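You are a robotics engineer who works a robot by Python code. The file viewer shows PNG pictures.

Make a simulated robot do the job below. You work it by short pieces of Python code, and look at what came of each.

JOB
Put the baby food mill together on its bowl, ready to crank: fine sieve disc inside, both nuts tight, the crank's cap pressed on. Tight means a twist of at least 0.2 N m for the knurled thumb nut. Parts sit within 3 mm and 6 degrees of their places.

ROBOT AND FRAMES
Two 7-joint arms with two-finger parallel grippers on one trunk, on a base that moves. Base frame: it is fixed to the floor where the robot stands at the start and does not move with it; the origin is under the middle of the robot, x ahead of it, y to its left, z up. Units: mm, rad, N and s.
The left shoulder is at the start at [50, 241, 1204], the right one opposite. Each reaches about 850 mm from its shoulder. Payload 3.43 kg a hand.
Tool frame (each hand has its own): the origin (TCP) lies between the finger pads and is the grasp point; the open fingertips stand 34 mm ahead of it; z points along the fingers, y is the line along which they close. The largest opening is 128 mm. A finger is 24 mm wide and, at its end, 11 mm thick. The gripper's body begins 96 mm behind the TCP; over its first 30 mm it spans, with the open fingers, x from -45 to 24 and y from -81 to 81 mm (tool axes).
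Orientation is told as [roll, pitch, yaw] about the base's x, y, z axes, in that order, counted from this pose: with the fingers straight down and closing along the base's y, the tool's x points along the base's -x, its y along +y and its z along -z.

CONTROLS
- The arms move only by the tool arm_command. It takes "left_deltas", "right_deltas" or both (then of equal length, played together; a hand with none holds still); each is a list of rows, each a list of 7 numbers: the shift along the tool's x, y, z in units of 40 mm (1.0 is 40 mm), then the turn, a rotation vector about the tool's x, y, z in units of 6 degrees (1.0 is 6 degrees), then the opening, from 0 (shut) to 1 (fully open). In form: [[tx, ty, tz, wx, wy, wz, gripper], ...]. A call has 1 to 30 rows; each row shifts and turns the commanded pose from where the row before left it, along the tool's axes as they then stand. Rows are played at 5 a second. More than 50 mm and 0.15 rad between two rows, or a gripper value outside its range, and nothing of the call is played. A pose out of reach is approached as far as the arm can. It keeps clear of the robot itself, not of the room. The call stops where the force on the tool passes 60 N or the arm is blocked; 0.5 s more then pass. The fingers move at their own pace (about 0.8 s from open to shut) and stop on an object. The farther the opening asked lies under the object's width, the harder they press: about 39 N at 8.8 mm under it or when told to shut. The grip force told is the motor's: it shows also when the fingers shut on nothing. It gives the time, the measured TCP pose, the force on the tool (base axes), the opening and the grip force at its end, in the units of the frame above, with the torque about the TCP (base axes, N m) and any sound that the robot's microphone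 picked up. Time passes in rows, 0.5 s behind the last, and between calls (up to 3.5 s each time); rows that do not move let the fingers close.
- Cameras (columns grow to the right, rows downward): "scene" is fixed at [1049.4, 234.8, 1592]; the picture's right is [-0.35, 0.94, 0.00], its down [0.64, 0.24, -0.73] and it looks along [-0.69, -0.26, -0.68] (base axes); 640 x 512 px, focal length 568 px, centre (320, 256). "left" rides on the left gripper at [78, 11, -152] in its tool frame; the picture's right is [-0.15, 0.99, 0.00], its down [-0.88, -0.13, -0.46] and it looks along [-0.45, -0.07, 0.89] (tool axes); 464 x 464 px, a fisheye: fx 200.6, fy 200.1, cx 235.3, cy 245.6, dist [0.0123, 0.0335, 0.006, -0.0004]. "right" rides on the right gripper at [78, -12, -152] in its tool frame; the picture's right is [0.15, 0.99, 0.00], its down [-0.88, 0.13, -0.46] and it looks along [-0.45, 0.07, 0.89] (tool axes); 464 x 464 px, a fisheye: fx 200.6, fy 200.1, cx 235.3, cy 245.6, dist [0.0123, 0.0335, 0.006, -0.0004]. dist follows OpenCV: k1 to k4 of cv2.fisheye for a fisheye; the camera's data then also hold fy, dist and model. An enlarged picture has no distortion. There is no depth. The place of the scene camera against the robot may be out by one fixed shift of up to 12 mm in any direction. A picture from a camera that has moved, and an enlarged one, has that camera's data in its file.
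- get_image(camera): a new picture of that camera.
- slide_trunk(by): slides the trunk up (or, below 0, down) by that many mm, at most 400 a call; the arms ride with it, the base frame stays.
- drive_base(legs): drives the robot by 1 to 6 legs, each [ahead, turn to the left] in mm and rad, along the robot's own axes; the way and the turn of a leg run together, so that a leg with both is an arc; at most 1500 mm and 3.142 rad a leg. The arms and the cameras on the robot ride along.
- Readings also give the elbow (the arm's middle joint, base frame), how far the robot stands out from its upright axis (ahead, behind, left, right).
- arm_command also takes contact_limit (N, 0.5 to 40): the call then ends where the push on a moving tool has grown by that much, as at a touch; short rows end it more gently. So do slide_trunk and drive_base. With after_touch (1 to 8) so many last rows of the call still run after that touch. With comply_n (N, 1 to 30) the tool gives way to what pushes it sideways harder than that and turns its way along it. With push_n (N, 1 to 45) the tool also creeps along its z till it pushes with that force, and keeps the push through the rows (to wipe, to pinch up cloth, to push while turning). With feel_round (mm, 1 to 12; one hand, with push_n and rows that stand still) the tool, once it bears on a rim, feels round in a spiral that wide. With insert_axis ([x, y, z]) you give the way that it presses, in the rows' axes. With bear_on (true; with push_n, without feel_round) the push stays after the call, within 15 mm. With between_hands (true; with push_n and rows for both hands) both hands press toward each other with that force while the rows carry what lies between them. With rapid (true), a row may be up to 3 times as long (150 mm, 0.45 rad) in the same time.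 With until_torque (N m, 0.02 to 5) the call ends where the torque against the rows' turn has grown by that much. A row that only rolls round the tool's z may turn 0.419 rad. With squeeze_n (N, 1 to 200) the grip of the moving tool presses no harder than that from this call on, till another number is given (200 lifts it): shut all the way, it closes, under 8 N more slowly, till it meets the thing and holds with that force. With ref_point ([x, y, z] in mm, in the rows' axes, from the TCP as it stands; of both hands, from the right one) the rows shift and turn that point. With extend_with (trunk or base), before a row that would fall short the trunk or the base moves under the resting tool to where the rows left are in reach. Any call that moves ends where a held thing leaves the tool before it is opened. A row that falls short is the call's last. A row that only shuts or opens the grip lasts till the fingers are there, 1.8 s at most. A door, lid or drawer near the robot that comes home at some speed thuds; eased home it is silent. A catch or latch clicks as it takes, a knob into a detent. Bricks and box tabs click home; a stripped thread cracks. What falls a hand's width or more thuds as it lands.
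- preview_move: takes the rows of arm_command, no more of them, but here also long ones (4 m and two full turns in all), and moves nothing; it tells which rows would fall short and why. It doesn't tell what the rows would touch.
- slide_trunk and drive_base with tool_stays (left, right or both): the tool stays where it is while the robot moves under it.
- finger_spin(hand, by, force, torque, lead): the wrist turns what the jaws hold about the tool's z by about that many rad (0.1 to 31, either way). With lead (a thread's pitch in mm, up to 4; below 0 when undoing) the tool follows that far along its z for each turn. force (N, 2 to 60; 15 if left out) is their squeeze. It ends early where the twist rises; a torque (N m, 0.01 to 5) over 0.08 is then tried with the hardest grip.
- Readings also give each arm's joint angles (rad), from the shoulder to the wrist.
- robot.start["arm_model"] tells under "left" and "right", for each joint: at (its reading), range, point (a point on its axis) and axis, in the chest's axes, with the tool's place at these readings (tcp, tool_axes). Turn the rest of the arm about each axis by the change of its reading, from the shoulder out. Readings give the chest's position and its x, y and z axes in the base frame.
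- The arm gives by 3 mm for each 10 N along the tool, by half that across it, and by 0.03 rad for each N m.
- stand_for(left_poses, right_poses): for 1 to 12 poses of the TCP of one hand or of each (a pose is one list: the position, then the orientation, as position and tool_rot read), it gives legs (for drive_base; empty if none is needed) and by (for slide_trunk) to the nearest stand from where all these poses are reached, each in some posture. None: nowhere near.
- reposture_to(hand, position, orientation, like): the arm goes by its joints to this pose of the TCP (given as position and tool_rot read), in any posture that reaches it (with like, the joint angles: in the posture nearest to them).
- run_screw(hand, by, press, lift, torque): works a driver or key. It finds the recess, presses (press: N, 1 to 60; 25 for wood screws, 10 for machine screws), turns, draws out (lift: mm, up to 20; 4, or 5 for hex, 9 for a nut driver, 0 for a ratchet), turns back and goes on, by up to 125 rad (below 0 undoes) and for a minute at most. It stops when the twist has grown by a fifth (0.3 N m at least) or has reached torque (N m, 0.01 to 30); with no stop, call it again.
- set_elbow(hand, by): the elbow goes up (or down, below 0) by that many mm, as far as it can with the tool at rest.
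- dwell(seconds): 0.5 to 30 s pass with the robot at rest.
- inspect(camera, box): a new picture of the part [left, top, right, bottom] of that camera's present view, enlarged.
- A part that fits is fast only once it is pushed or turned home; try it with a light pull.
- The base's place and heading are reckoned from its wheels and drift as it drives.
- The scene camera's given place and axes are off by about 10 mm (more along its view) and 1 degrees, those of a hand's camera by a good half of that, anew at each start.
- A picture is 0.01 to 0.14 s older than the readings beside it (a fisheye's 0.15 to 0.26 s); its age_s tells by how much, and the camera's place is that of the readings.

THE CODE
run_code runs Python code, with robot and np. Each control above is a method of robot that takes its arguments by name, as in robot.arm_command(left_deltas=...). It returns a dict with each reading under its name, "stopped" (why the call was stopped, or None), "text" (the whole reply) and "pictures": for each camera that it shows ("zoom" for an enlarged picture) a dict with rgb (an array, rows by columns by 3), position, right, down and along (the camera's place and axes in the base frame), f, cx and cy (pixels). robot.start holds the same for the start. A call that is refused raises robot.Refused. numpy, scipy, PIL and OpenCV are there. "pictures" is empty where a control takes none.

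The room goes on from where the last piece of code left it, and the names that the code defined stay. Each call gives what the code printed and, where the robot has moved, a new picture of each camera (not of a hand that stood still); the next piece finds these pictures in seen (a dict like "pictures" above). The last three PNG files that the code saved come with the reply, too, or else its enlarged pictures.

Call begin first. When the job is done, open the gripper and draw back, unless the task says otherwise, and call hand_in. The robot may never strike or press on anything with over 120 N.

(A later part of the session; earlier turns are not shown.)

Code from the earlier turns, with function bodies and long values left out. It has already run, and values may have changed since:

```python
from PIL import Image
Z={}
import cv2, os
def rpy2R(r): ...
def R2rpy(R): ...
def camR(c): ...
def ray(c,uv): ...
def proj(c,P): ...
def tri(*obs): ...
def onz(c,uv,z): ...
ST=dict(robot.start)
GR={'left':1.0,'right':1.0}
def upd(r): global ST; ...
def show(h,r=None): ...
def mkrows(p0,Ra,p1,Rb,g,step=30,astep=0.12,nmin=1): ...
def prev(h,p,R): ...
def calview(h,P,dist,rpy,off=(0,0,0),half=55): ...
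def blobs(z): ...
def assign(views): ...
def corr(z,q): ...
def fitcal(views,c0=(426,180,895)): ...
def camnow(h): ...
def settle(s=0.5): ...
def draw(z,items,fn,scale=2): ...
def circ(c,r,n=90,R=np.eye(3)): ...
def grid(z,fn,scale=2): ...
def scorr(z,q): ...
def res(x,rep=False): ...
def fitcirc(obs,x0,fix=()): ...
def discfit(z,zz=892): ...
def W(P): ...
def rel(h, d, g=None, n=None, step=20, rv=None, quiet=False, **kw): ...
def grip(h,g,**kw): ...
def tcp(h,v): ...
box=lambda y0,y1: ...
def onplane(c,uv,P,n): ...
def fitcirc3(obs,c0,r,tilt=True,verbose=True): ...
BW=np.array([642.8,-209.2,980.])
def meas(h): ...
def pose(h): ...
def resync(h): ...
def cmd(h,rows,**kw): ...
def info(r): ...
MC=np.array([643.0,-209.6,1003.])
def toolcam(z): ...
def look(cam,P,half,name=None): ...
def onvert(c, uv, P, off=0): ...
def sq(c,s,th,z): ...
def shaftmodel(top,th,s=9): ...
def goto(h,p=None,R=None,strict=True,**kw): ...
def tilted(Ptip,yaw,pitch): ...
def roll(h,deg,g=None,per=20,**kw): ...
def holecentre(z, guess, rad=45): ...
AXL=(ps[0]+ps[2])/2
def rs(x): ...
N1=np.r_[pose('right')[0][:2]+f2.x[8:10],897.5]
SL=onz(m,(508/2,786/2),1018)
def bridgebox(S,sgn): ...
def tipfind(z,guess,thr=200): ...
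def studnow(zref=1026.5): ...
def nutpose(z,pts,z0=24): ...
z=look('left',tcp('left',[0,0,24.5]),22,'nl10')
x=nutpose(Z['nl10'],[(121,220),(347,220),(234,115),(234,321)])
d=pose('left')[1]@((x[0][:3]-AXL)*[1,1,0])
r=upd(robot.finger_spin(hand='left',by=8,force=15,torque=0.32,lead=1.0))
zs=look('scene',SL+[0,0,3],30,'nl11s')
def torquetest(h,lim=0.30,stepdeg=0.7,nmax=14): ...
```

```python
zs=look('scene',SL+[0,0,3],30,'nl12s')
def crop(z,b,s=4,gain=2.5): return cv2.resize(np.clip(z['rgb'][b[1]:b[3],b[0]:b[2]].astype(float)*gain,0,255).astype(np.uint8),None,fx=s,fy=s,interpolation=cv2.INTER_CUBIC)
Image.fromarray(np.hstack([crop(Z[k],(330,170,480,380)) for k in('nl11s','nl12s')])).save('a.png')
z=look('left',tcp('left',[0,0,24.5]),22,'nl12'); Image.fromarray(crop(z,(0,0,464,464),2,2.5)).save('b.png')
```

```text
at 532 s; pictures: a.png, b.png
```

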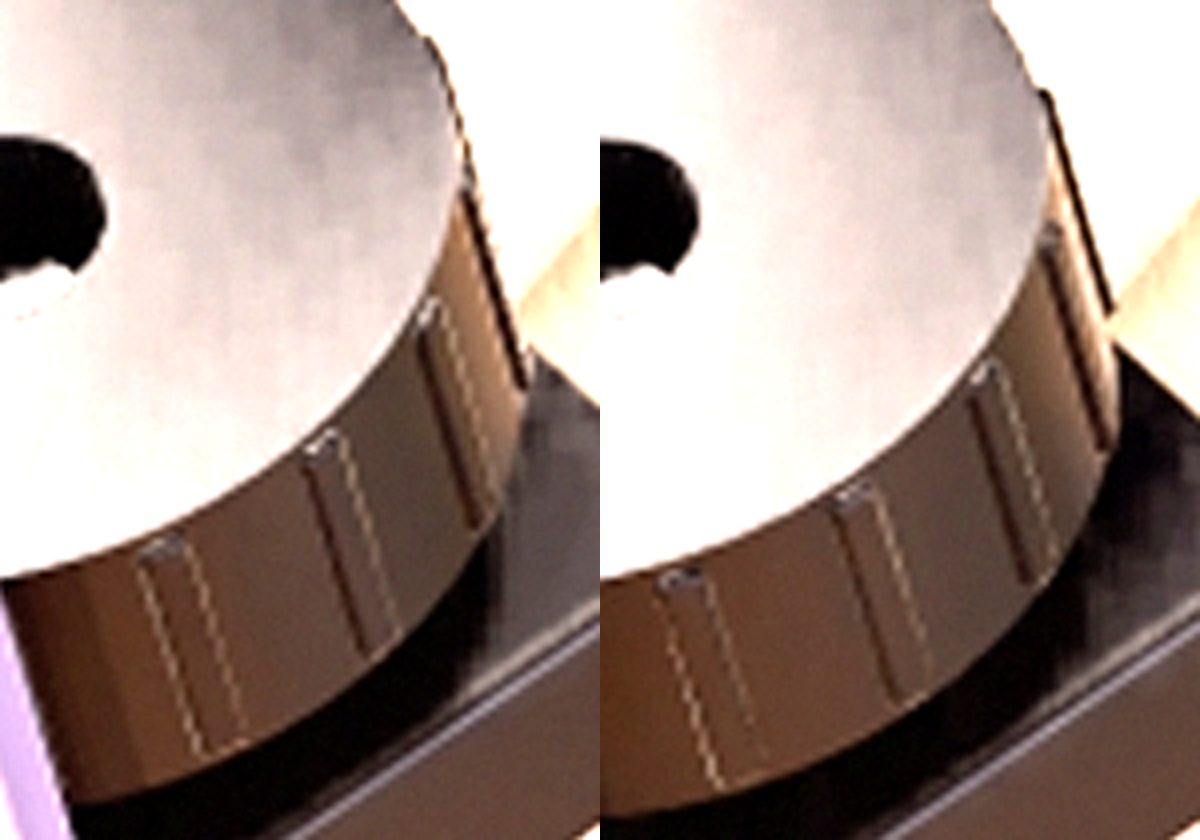

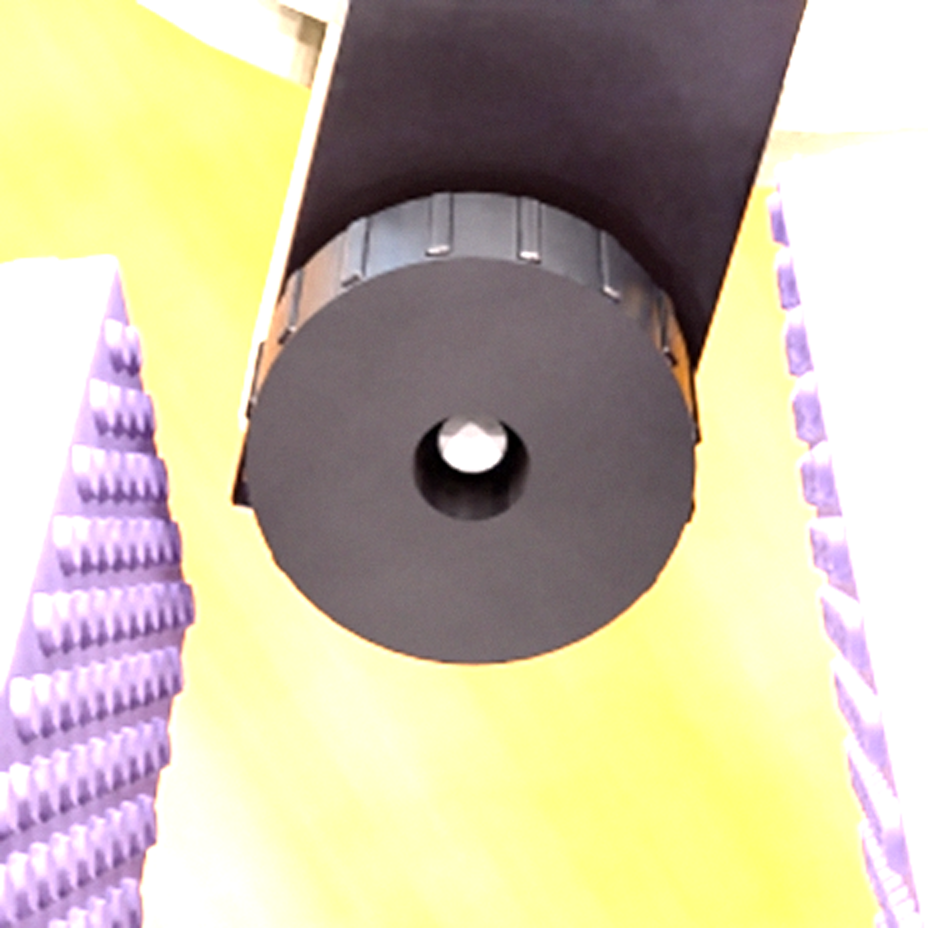

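```python
grip('left',0.0,squeeze_n=39); settle()
LOG=[]
def tighten(h,lim=0.28,stepdeg=6,nmax=10,per=2):
    for i in range(nmax):
        r0=roll(h,stepdeg,per=per,until_torque=0.35); r=settle(1.0); t=r[h+'_torque'][2]
        print(i,round(np.degrees(r[h+'_tool_rot'][2]),1),r[h+'_position'][2],'F',r[h+'_wrist_force'],'T end',r0[h+'_torque'][2],'rest',r[h+'_torque'],r0['stopped'],[l for l in r0['text'].split('\n') if 'sound' in l or 'hear' in l])
        if t>=lim or r0['stopped']: break
tighten('left')
```

```text
left t 533.6 p [677.8, -134.5, 1047.5] rot [-0.4   0.   88.87] F [-0.1, 2.0, -0.1] T [-0.01, 0.01, -0.05] op 23.0 gf 38.5 stop None
0 82.8 1047.5 F [0.8, -1.9, -0.3] T end 0.23 rest [0.01, -0.02, 0.08] None []
1 76.8 1047.5 F [-0.2, -0.4, 1.2] T end 0.25 rest [0.03, -0.05, 0.08] None []
2 70.9 1047.5 F [-0.1, -0.5, -0.2] T end 0.24 rest [0.01, 0.0, 0.09] None []
3 65.0 1047.4 F [0.6, -0.8, 0.8] T end 0.25 rest [-0.04, -0.03, 0.1] None []
4 59.1 1048.1 F [0.5, -1.7, 0.3] T end 0.28 rest [0.02, 0.01, 0.12] None []
5 52.7 1048.1 F [-0.7, -1.8, 0.4] T end 0.33 rest [-0.01, 0.03, 0.09] None []
6 50.2 1046.3 F [-0.3, 0.5, 0.6] T end -0.08 rest [0.01, -0.02, -0.03] stopped in row 3 (left hand): the torque grew by the amount asked; the commanded pose is now the measured one []
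at 549 s; pictures: scene, left
```

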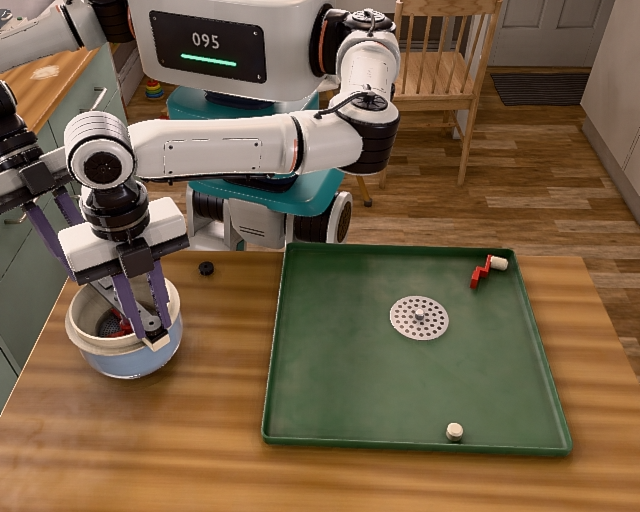

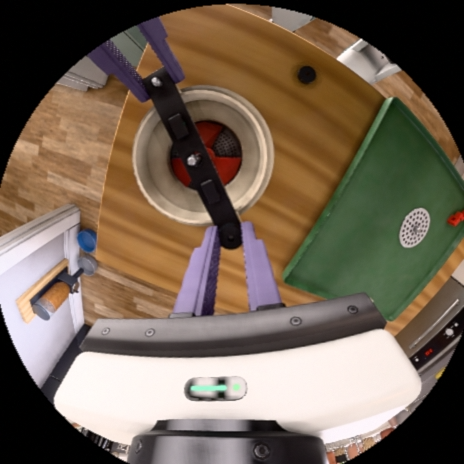

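```python
z=look('left',tcp('left',[0,0,24.5]),22,'nl13'); 
grip('left',0.29); z2=look('left',tcp('left',[0,0,24.5]),22,'nl14')
Image.fromarray(np.hstack([crop(Z[k],(80,60,400,360),2,2.5) for k in('nl12','nl14')])).save('a.png')
zr=look('right',SL+[0,0,0],22,'nl14r')
Image.fromarray(np.hstack([cv2.resize(Z[k]['rgb'][140:300,185:305],None,fx=3.5,fy=3.5,interpolation=cv2.INTER_CUBIC) for k in('nl10r','nl14r')])).save('b.png')
zs=look('scene',SL+[0,0,3],30,'nl14s'); grid(zs,'c.png',1)
```

```text
left t 550.2 p [679.5, -133.4, 1046.4] rot [-0.34 -0.17 50.25] F [0.0, 0.1, 0.4] T [-0.02, 0.05, 0.02] op 37.3 gf 0.1 stop None
at 550 s; pictures: scene, left, a.png, b.png, c.png
```

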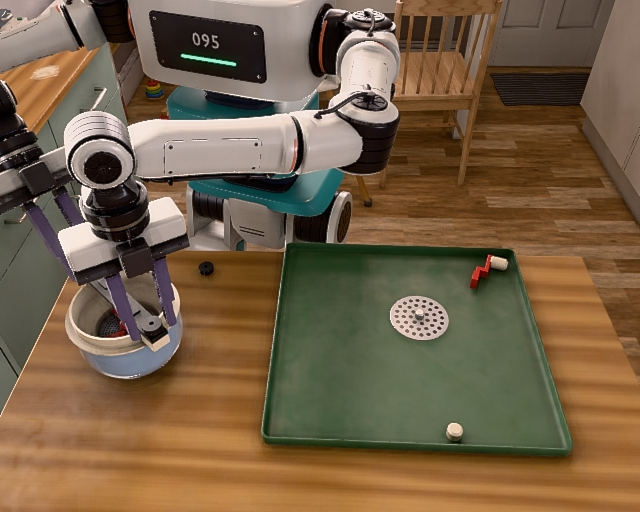

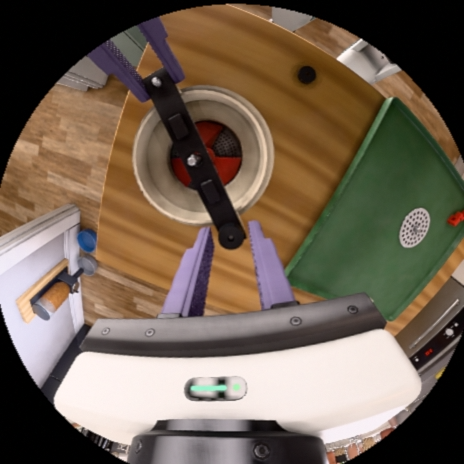

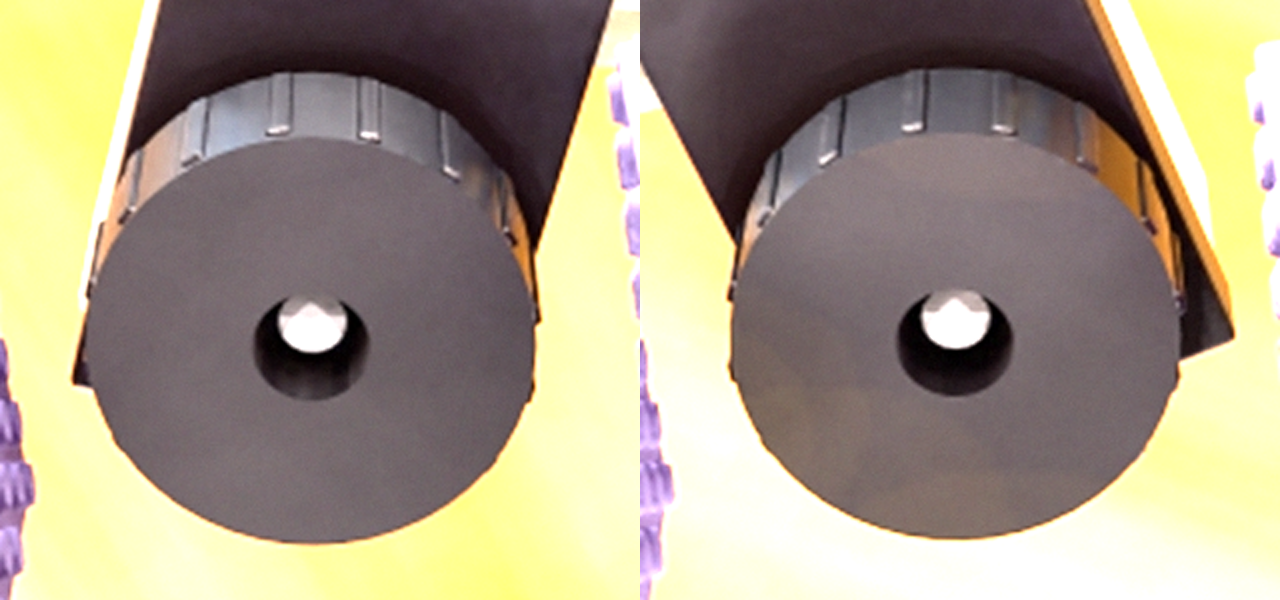

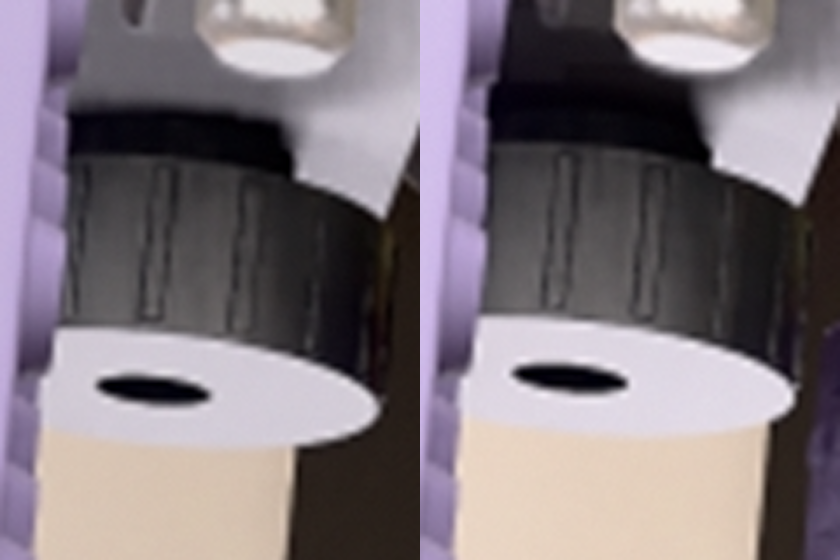

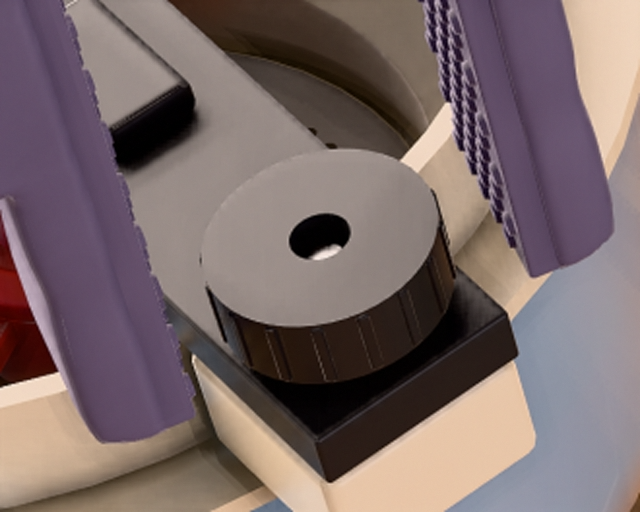

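```python
rel('left',[0,0,60],step=12)
grip('right',0.24); grip('right',0.33)
p,R=pose('right'); goto('right',p-R[:,2]*70,R,step=15)
goto('right',[500,-330,1100],[0,0,30])
goto('left',[645,-209,1110],[0,0,66],g=0.6); settle()
z=look('left',MC+[0,0,10],100,'m3'); grid(z,'a.png',2)
zs=look('scene',MC+[0,0,-30],105,'m3s'); draw(zs,[circ(BW+[0,0,3],79)],'b.png',2)
```

```text
left t 551.7 p [679.5, -132.5, 1107.3] rot [-0.34 -0.06 50.25] F [-0.4, -0.2, 0.0] T [0.01, 0.04, 0.01] op 37.3 gf 0.1 stop None
right t 552.6 p [601.7, -305.7, 1023.9] rot [  0.   -34.89  65.89] F [0.3, -0.3, -1.3] T [-0.01, 0.01, -0.01] op 30.6 gf 0.0 stop None
right t 553.6 p [601.7, -305.7, 1024.0] rot [  0.   -34.89  65.89] F [-0.3, -0.4, 0.4] T [-0.01, 0.02, 0.0] op 41.6 gf 0.0 stop None
right t 555.0 p [587.3, -342.3, 1080.9] rot [  0.   -34.89  65.95] F [0.5, -0.6, 0.6] T [-0.02, 0.02, 0.03] op 41.6 gf 0.2 stop None
right t 557.1 p [499.7, -328.2, 1100.8] rot [-0.17  0.29 29.39] F [-1.2, 0.6, 0.7] T [0.0, 0.03, 0.04] op 41.6 gf 0.0 stop None
left t 558.1 p [642.4, -209.3, 1108.2] rot [ 0.17 -0.11 66.52] F [0.3, 0.6, -0.7] T [0.0, 0.02, -0.04] op 77.3 gf 0.1 stop None
at 559 s; pictures: scene, right, left, a.png, b.png
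```

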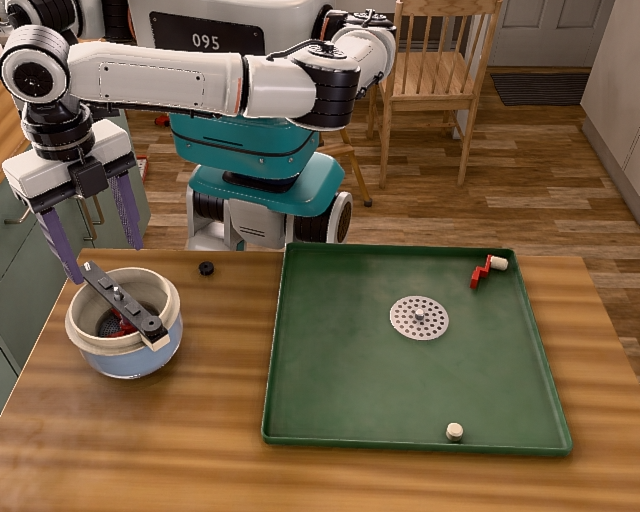

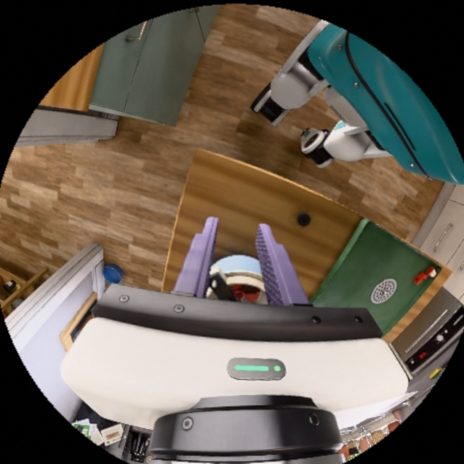

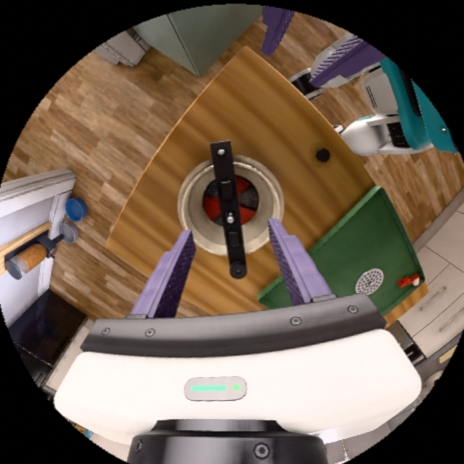

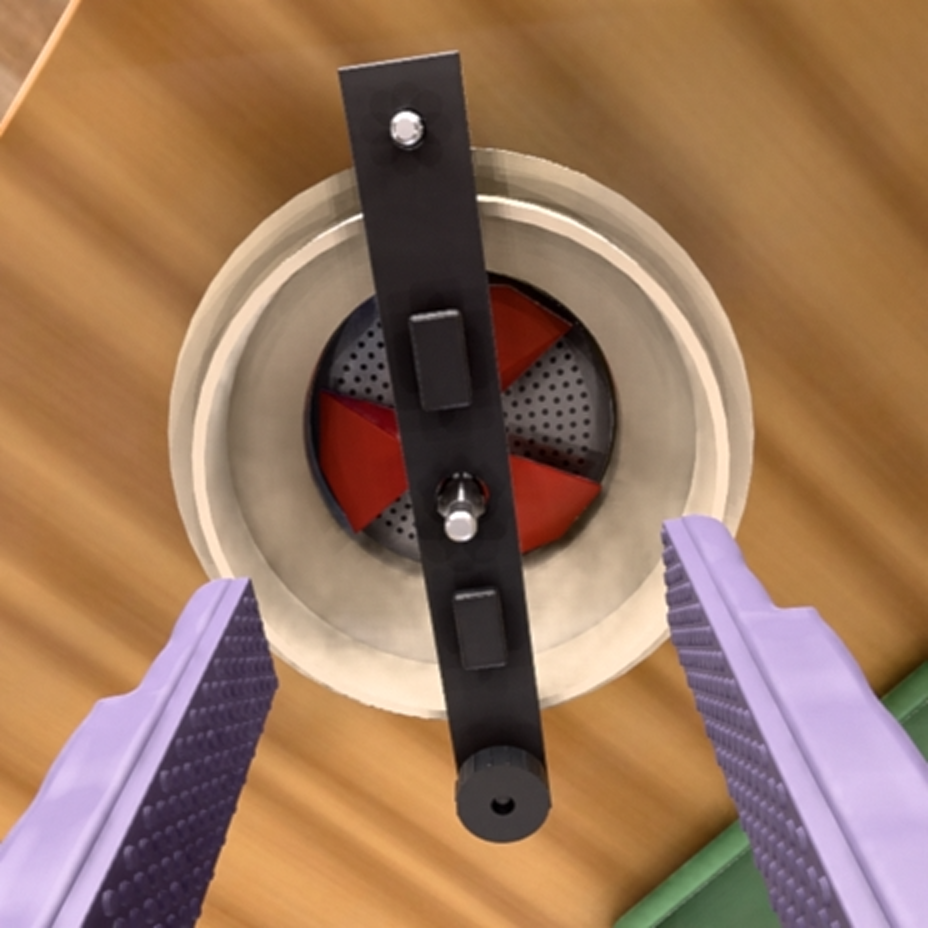

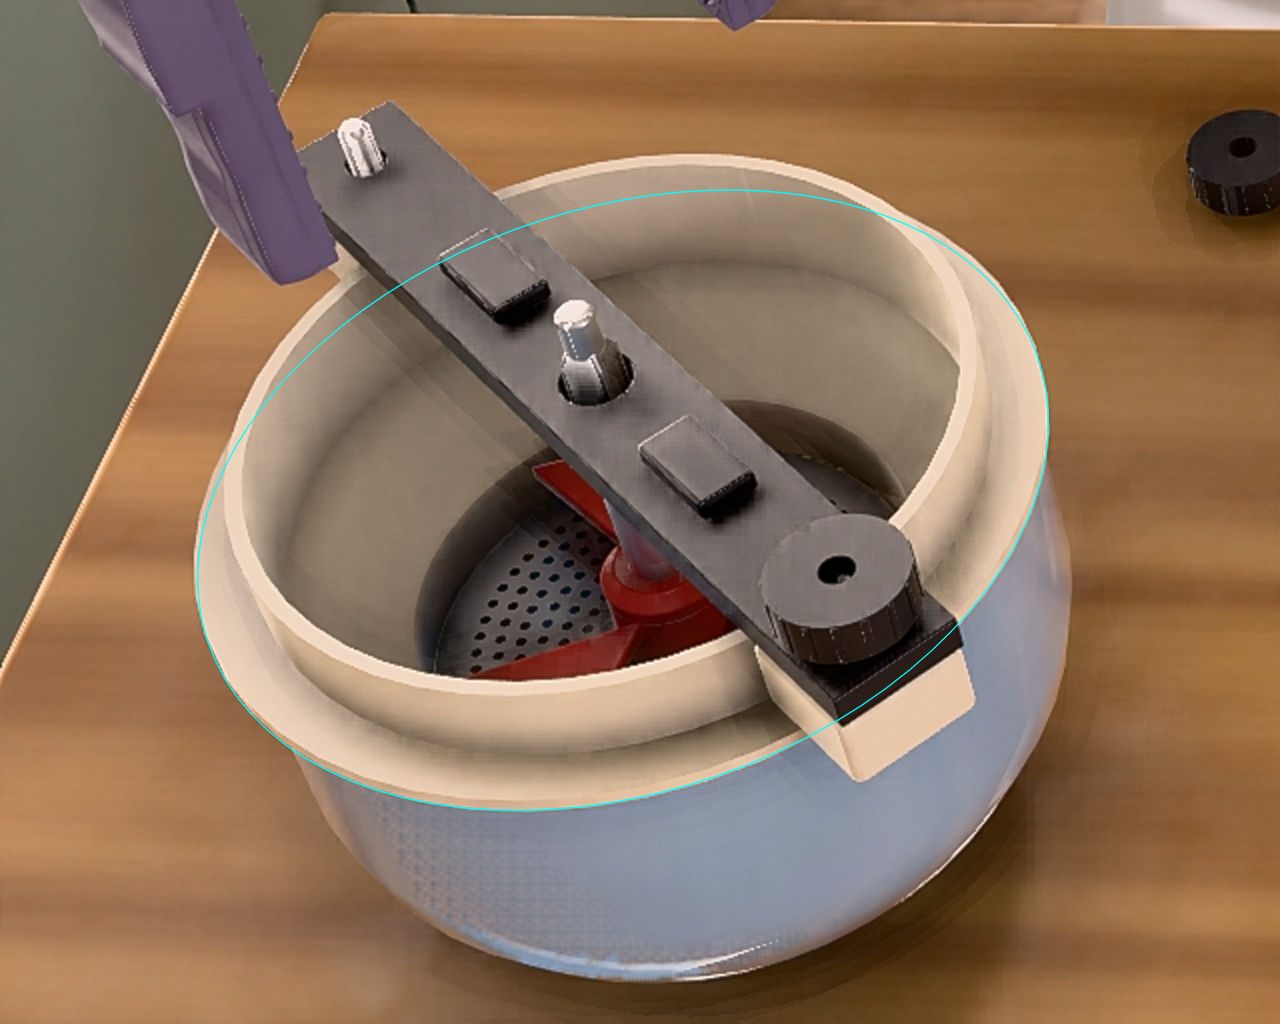

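```python
m=Z['m3']; SR=onz(m,(406/2,129/2),1018); SL=onz(m,(503/2,804/2),1021); SM=onz(m,(461/2,525/2),1027); print(SR,SL,SM)
ub=(SL-SR)*[1,1,0]; ub/=np.linalg.norm(ub); YB=np.degrees(np.arctan2(ub[1],ub[0])); lat=np.array([-ub[1],ub[0],0]); print(YB)
CM=(SL+SR)/2
Ph=CM+ub*42; Ph[2]=1003.5
pH,RH=tilted(Ph,YB+180,-30)
goto('left',[675,-140,1110],[0,0,66],g=0.33); roll('left',-90); roll('left',-91)
print(prev('left',pH-RH[:,2]*50,RH))
goto('left',pH-RH[:,2]*50,RH,step=15); settle()
z=look('left',Ph,50,'h3'); draw(z,[SL,SM,bridgebox(SL,1)],'a.png',2); print(ST['left_joint angles'])
```

```text
[ 610.48 -285.02 1018.  ] [ 680.31 -132.44 1021.  ] [ 645.31 -208.95 1027.  ]
65.40932793639377
left t 559.6 p [675.9, -142.4, 1110.1] rot [ 0.    0.23 66.41] F [0.1, 0.5, 0.1] T [0.01, 0.0, 0.0] op 42.1 gf 0.0 stop None
every row is in reach
left t 563.9 p [680.7, -131.9, 1078.5] rot [   0.11  -30.31 -114.71] F [-0.3, -0.2, -0.5] T [0.01, -0.05, 0.0] op 42.1 gf 0.1 stop None
[1.655, 0.407, -1.447, 0.911, -1.077, 1.677, 1.726]
at 564 s; pictures: scene, left, a.png
```

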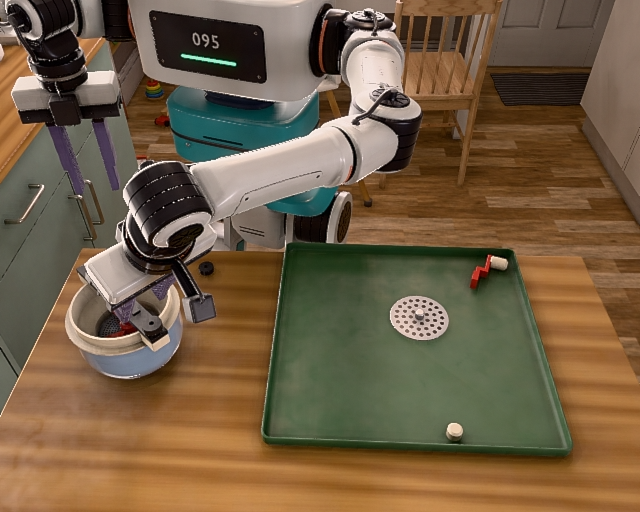

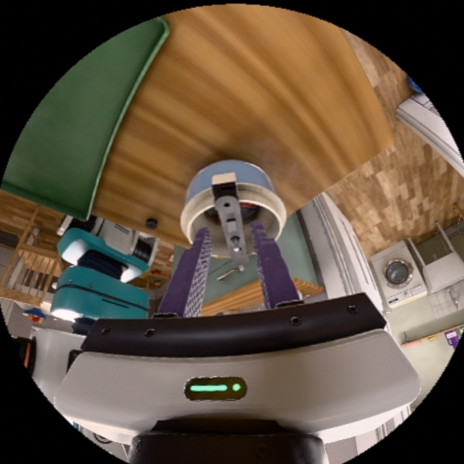

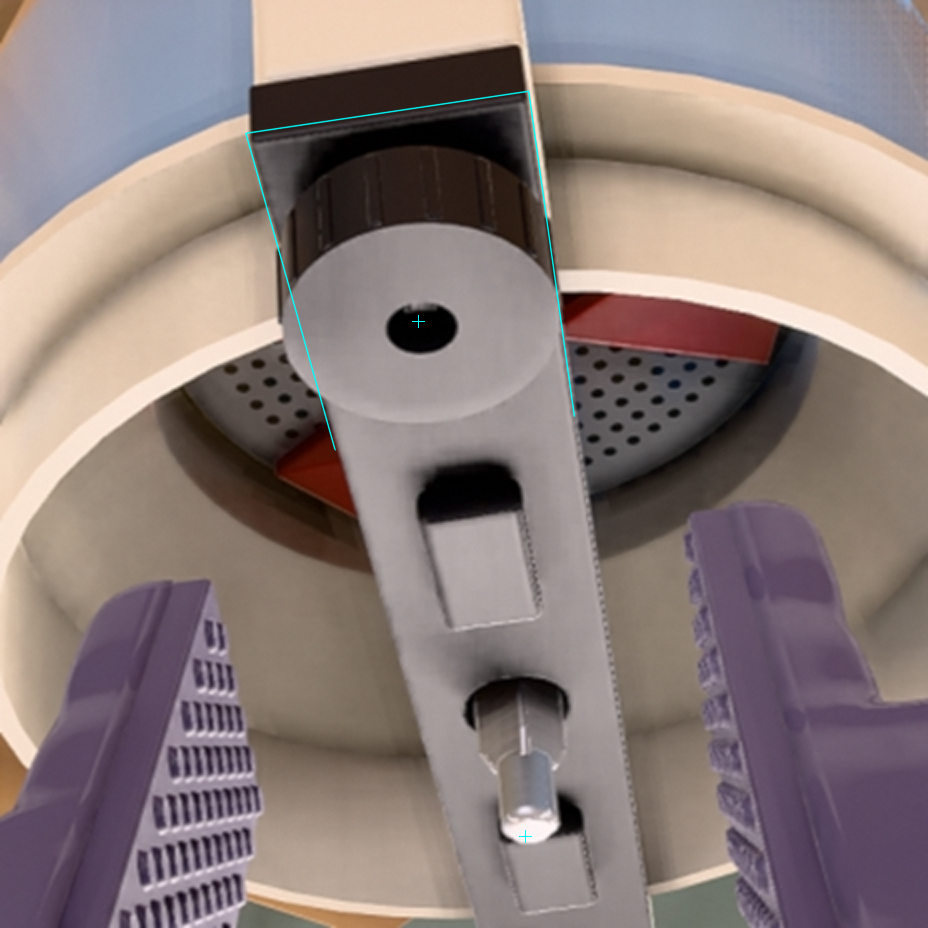

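```python
goto('left',pH,RH,step=5,g=0.28,contact_limit=3); settle()
z=look('left',Ph,35,'h4'); draw(z,[tcp('left',[12,0,34]),bridgebox(SL,1)],'a.png',1)
goto('right',[N1[0],N1[1],1080],[0,0,30]); goto('right',[N1[0],N1[1],950],[0,0,30],g=0.31,step=20)
goto('right',[N1[0],N1[1],924.5],[0,0,30],step=3,contact_limit=3); settle()
z=look('right',N1,22,'nr1'); Image.fromarray(crop(z,(0,0,464,464),1,1.8)).save('b.png')
```

```text
left t 567.0 p [670.2, -154.8, 1034.5] rot [  -0.34  -29.91 -114.42] F [-0.6, -0.3, 0.1] T [0.0, -0.01, -0.06] op 36.3 gf 0.1 stop None
right t 568.9 p [453.4, -190.8, 1081.8] rot [-0.11  0.29 29.97] F [1.0, 0.0, -0.9] T [0.01, -0.01, 0.02] op 41.6 gf 0.2 stop None
right t 570.6 p [454.5, -192.0, 950.1] rot [ 0.    0.   29.91] F [0.0, 0.3, 0.3] T [0.02, 0.01, -0.02] op 39.5 gf 0.1 stop None
right t 572.9 p [453.8, -191.0, 924.4] rot [ 0.    0.   29.91] F [0.9, -0.5, 0.4] T [0.02, 0.0, -0.02] op 39.5 gf 0.1 stop None
at 573 s; pictures: scene, right, left, a.png, b.png
```

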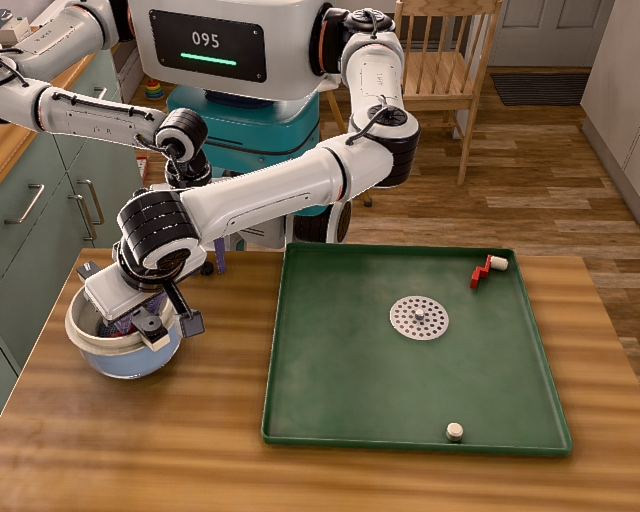

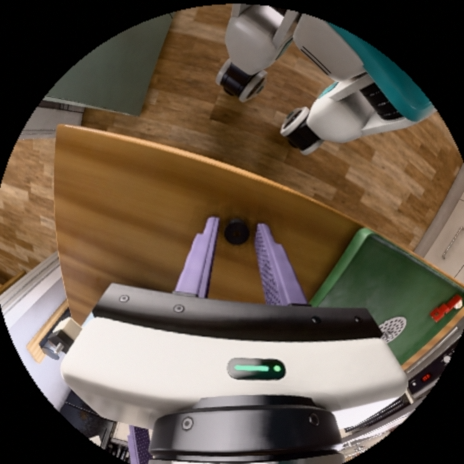

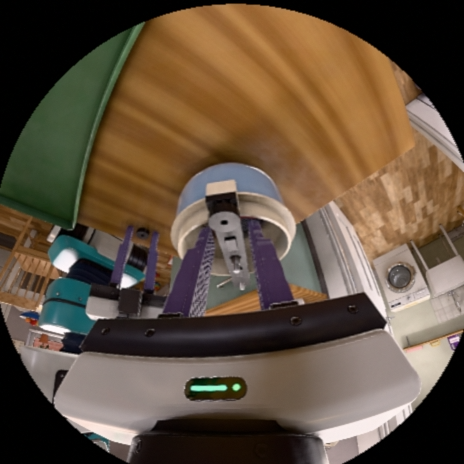

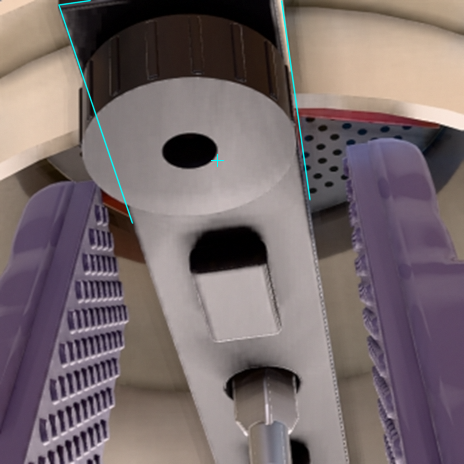

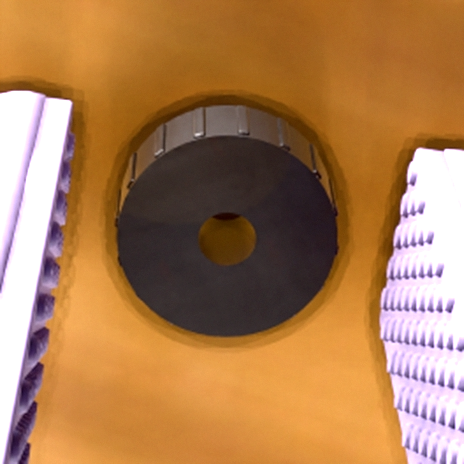

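```python
z=Z['h4']; e=[onz(z,u,1008.5) for u in[(147,250),(312,235)]]; pl,Rl=pose('left'); ey=[(Rl.T@(q-pl))[1] for q in e]; print(ey)
off=np.mean(ey)-AXL[1]
if abs(off)>0.7: rel('left',Rl@np.array([0,off,0]))
grip('left',0.23); grip('left',0.0,squeeze_n=25); settle(); show('left')
x=nutpose(Z['nr1'],[(117,235),(338,237),(228,136),(228,336)]); print(x)
d=pose('right')[1]@(x[0][:3]*[1,1,0]); rel('right',[d[0],d[1],-0.5]); settle()
z=look('right',N1,22,'nr2'); Image.fromarray(crop(z,(0,0,464,464),1,1.8)).save('a.png')
grip('right',0.0,squeeze_n=20); settle()
rel('right',[0,0,40],step=8); settle(); show('right')
z=look('right',tcp('right',[0,0,26]),22,'nr3'); draw(z,[circ(tcp('right',[0,0,26]),13.05)],'b.png',2)
```

```text
[np.float64(-12.196161776235748), np.float64(12.558880929984975)]
left t 574.2 p [670.2, -154.7, 1034.3] rot [  -0.34  -30.02 -114.53] F [-0.6, -0.4, 1.0] T [-0.01, -0.01, -0.02] op 29.3 gf 0.0 stop None
left t 575.4 p [670.0, -154.7, 1034.4] rot [  -0.34  -30.02 -114.53] F [-2.0, 1.9, 0.1] T [0.04, 0.04, -0.01] op 25.0 gf 21.7 stop None
left t 575.9 p [670.0, -154.8, 1034.4] rot [  -0.29  -30.08 -114.59] F [-0.4, 0.3, 0.1] T [0.0, 0.01, -0.01] op 25.0 gf 21.4 stop None
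(array([-0.24, -0.62, 27.21, 13.05]), 0.06)
right t 576.2 p [453.9, -190.9, 924.6] rot [ 0.    0.   29.91] F [1.4, -0.2, -0.5] T [0.02, 0.01, -0.01] op 39.5 gf 0.0 stop None
right t 578.3 p [454.1, -190.9, 924.4] rot [ 0.    0.   29.91] F [0.4, -0.2, -0.4] T [0.02, 0.01, 0.05] op 23.4 gf 19.0 stop None
right t 580.2 p [455.2, -191.3, 965.5] rot [ 0.    0.   29.91] F [0.4, -0.4, 0.6] T [0.02, 0.03, 0.02] op 23.4 gf 19.3 stop None
right t 580.7 p [455.1, -191.3, 965.2] rot [ 0.    0.   29.91] F [0.4, -1.0, 0.0] T [-0.02, 0.01, 0.0] op 23.4 gf 18.8 stop None
at 581 s; pictures: scene, right, left, a.png, b.png
```

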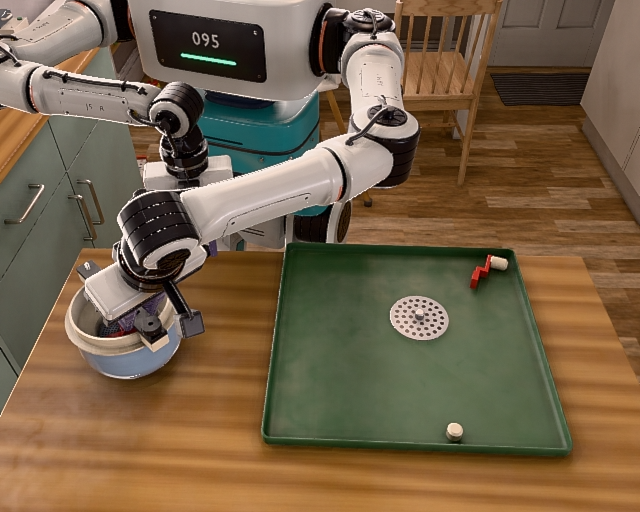

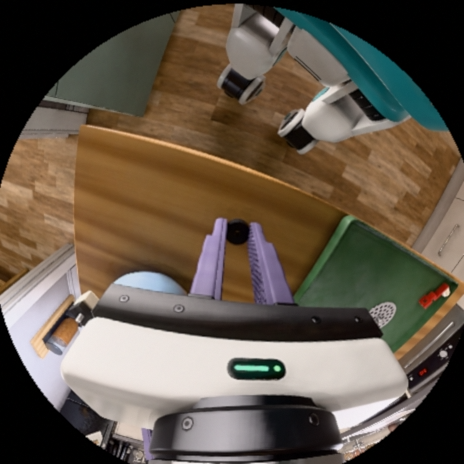

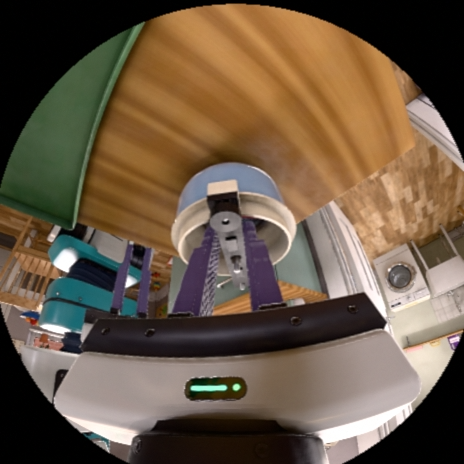

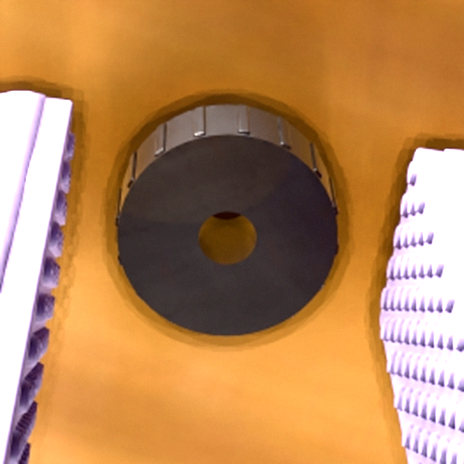

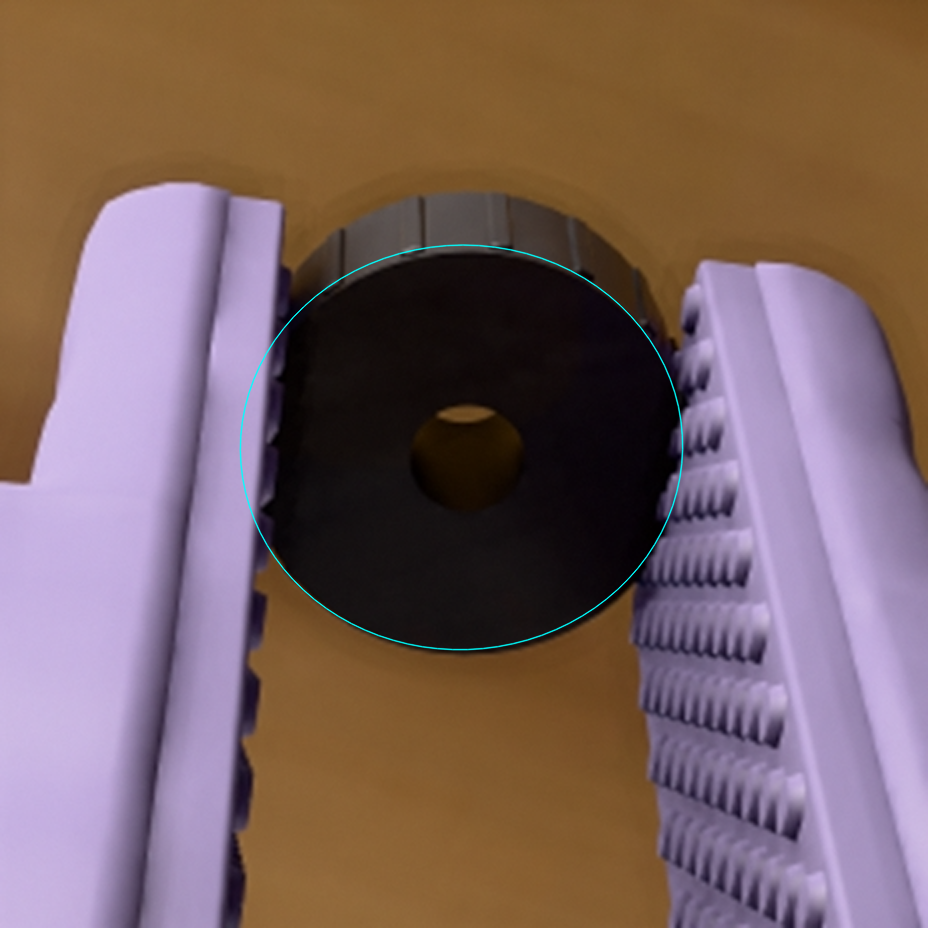

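```python
NUTR=onz(toolcam(Z['nr3']),(468/2,458/2),26.7); print(NUTR)
rel('right',[0,0,125],step=25)
goto('right',[500,-300,1092],[0,0,YB],step=20)
P=SR+ub*11
goto('right',[P[0],P[1],1092],[0,0,YB],step=15)
goto('right',[P[0],P[1],1075],[0,0,YB],step=8,contact_limit=3); settle(); show('right')
z=look('right',SR,22,'nr4'); grid(z,'a.png',2)
z=look('right',SM,20,'nr4m'); grid(z,'b.png',2)
z=look('left',SR+[0,0,5],28,'nr4l'); grid(z,'c.png',2); print(ST['right_joint angles'])
```

```text
[ 0.22  0.02 26.7 ]
right t 582.1 p [452.4, -190.4, 1088.6] rot [ 0.    0.   29.91] F [-0.6, -0.4, -0.6] T [0.0, -0.02, 0.01] op 23.4 gf 19.3 stop None
right t 583.8 p [500.3, -299.6, 1093.0] rot [ 0.11 -0.29 65.43] F [-0.2, -0.6, 0.4] T [-0.03, 0.0, -0.01] op 23.4 gf 18.6 stop None
right t 585.8 p [615.4, -275.8, 1090.9] rot [ 0.06 -0.11 65.26] F [-0.2, -0.6, -0.6] T [0.02, 0.01, 0.0] op 23.4 gf 19.1 stop None
right t 586.8 p [615.3, -275.6, 1074.8] rot [ 0.06 -0.11 65.26] F [-1.1, -0.4, -0.2] T [0.0, 0.04, 0.0] op 23.4 gf 18.7 stop None
right t 587.3 p [615.4, -275.6, 1075.0] rot [ 0.   -0.23 65.26] F [-0.2, 0.0, 0.3] T [0.03, 0.01, 0.01] op 23.4 gf 19.1 stop None
[1.724, 0.229, -1.457, 1.342, 1.686, -1.744, -0.01]
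at 587 s; pictures: scene, right, a.png, b.png, c.png
```

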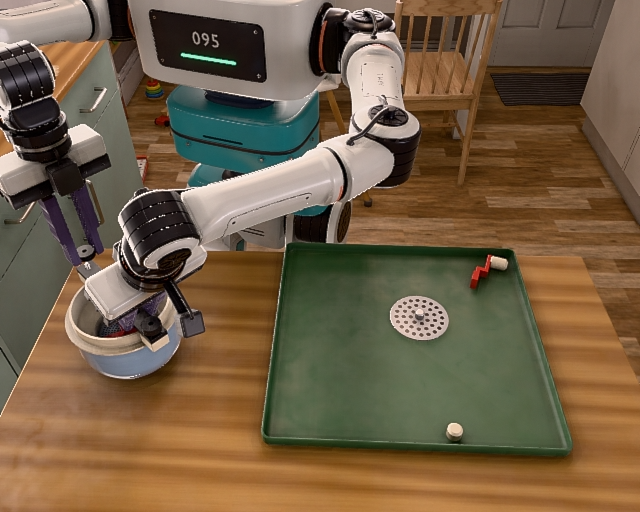

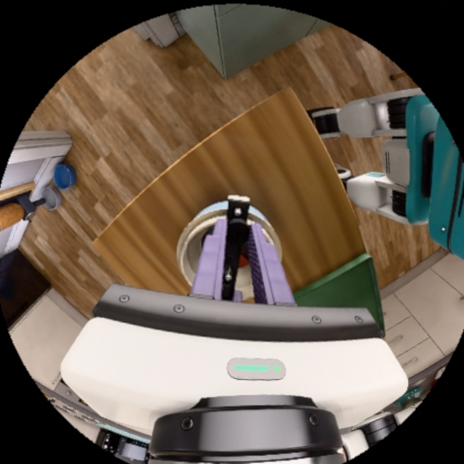

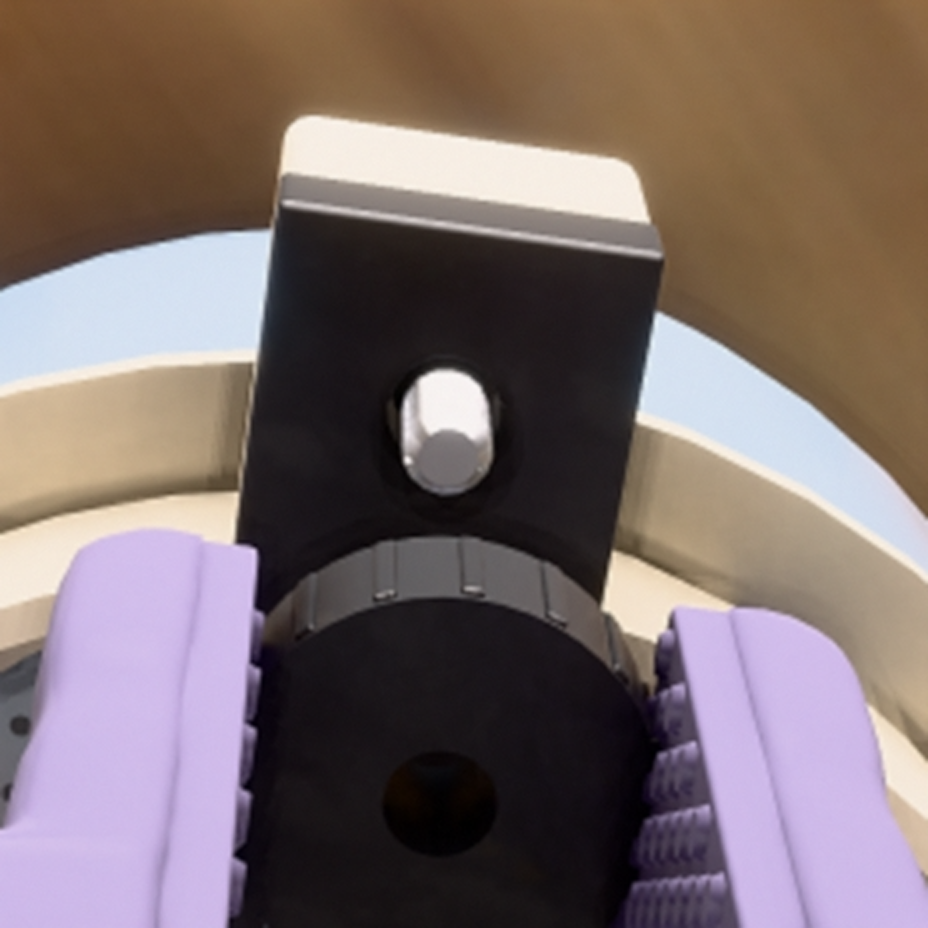

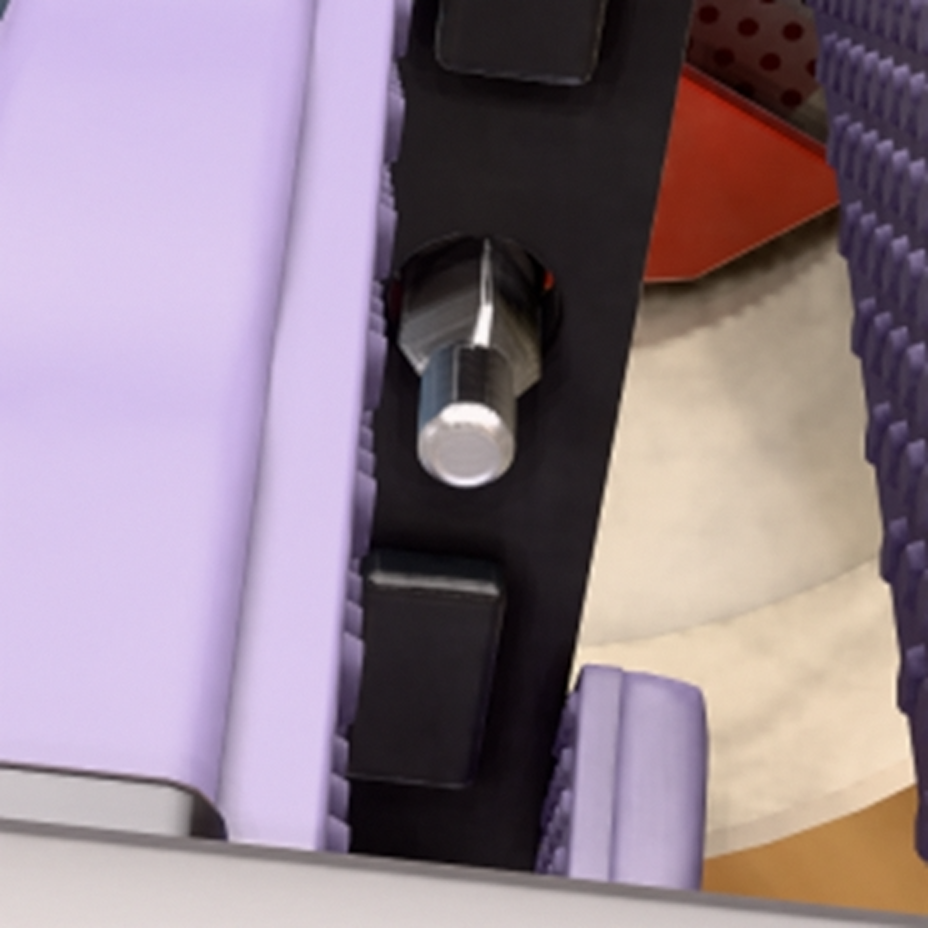

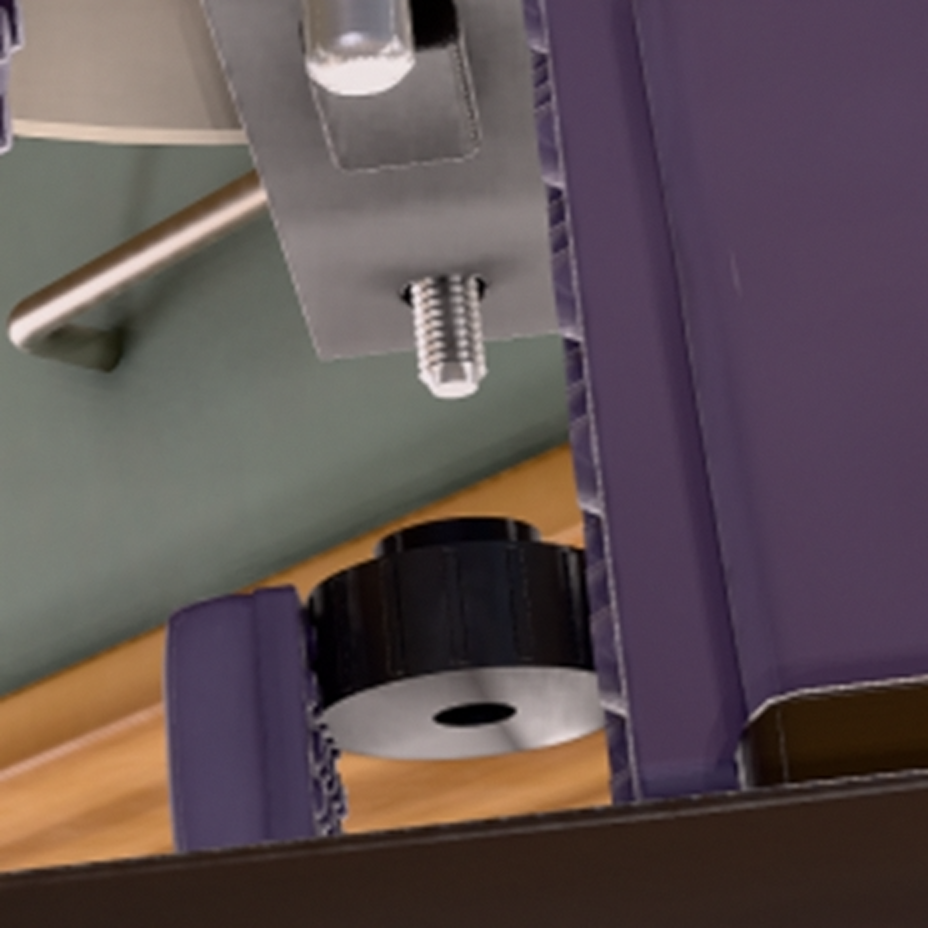

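```python
zt=pose('right')[0][2]; c=toolcam(Z['nr4'])
stR=onz(c,(446/2,458/2),zt-1018); print('stud',stR, tri((Z['nr4'],(223,229)),(Z['nr4l'],(455/2,391/2))))
def lugref(z,t):
    g=z['rgb'].astype(int); m=((g.min(2)>170)&(g[...,0]>=g[...,2]+5)).astype(np.uint8); m=cv2.morphologyEx(m,cv2.MORPH_OPEN,np.ones((5,5),np.uint8))
    n,l,stt,ce=cv2.connectedComponentsWithStats(m); cand=[i for i in range(1,n) if stt[i,4]>800 and stt[i,0]>20 and stt[i,0]+stt[i,2]<444]; i=min(cand,key=lambda i:ce[i][1])
    return onz(toolcam(z),ce[i]+0.5,t-993.5),stt[i]
ref0=lugref(Z['nr4'],zt); print(ref0)
d=pose('right')[1]@((stR-NUTR)*[1,1,0]); rel('right',[d[0],d[1],0]); rel('right',[0,0,1060-pose('right')[0][2]],step=4,contact_limit=3); settle()
z=look('right',SR+[0,0,-12],22,'nr5'); grid(z,'a.png',1); r1=lugref(z,pose('right')[0][2]); print(r1,'stud now',stR+r1[0]-ref0[0])
z=look('left',SR+[0,0,3],22,'nr5l'); grid(z,'b.png',2)
z=look('scene',SR+[0,0,3],28,'nr5s'); grid(z,'c.png',1)
```

```text
stud [11.31 -0.79 56.95] (array([ 611.05, -285.25, 1018.08]), array([0.07, 0.07]))
(array([24.31, -1.12, 81.45]), array([ 141,   58,  183,   53, 5393], dtype=int32))
right t 587.9 p [612.0, -285.8, 1073.6] rot [ 0.   -0.29 65.15] F [1.0, -0.3, 0.6] T [0.0, 0.06, -0.02] op 23.4 gf 18.5 stop None
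right t 589.2 p [610.2, -285.3, 1060.9] rot [ 0.   -0.23 65.2 ] F [-0.7, 0.6, -1.4] T [0.03, 0.01, -0.03] op 23.4 gf 19.1 stop None
(array([13.76, -0.1 , 66.72]), array([ 144,   75,  190,   61, 7000], dtype=int32)) stud now [ 0.76  0.22 42.22]
at 590 s; pictures: scene, right, a.png, b.png, c.png
```

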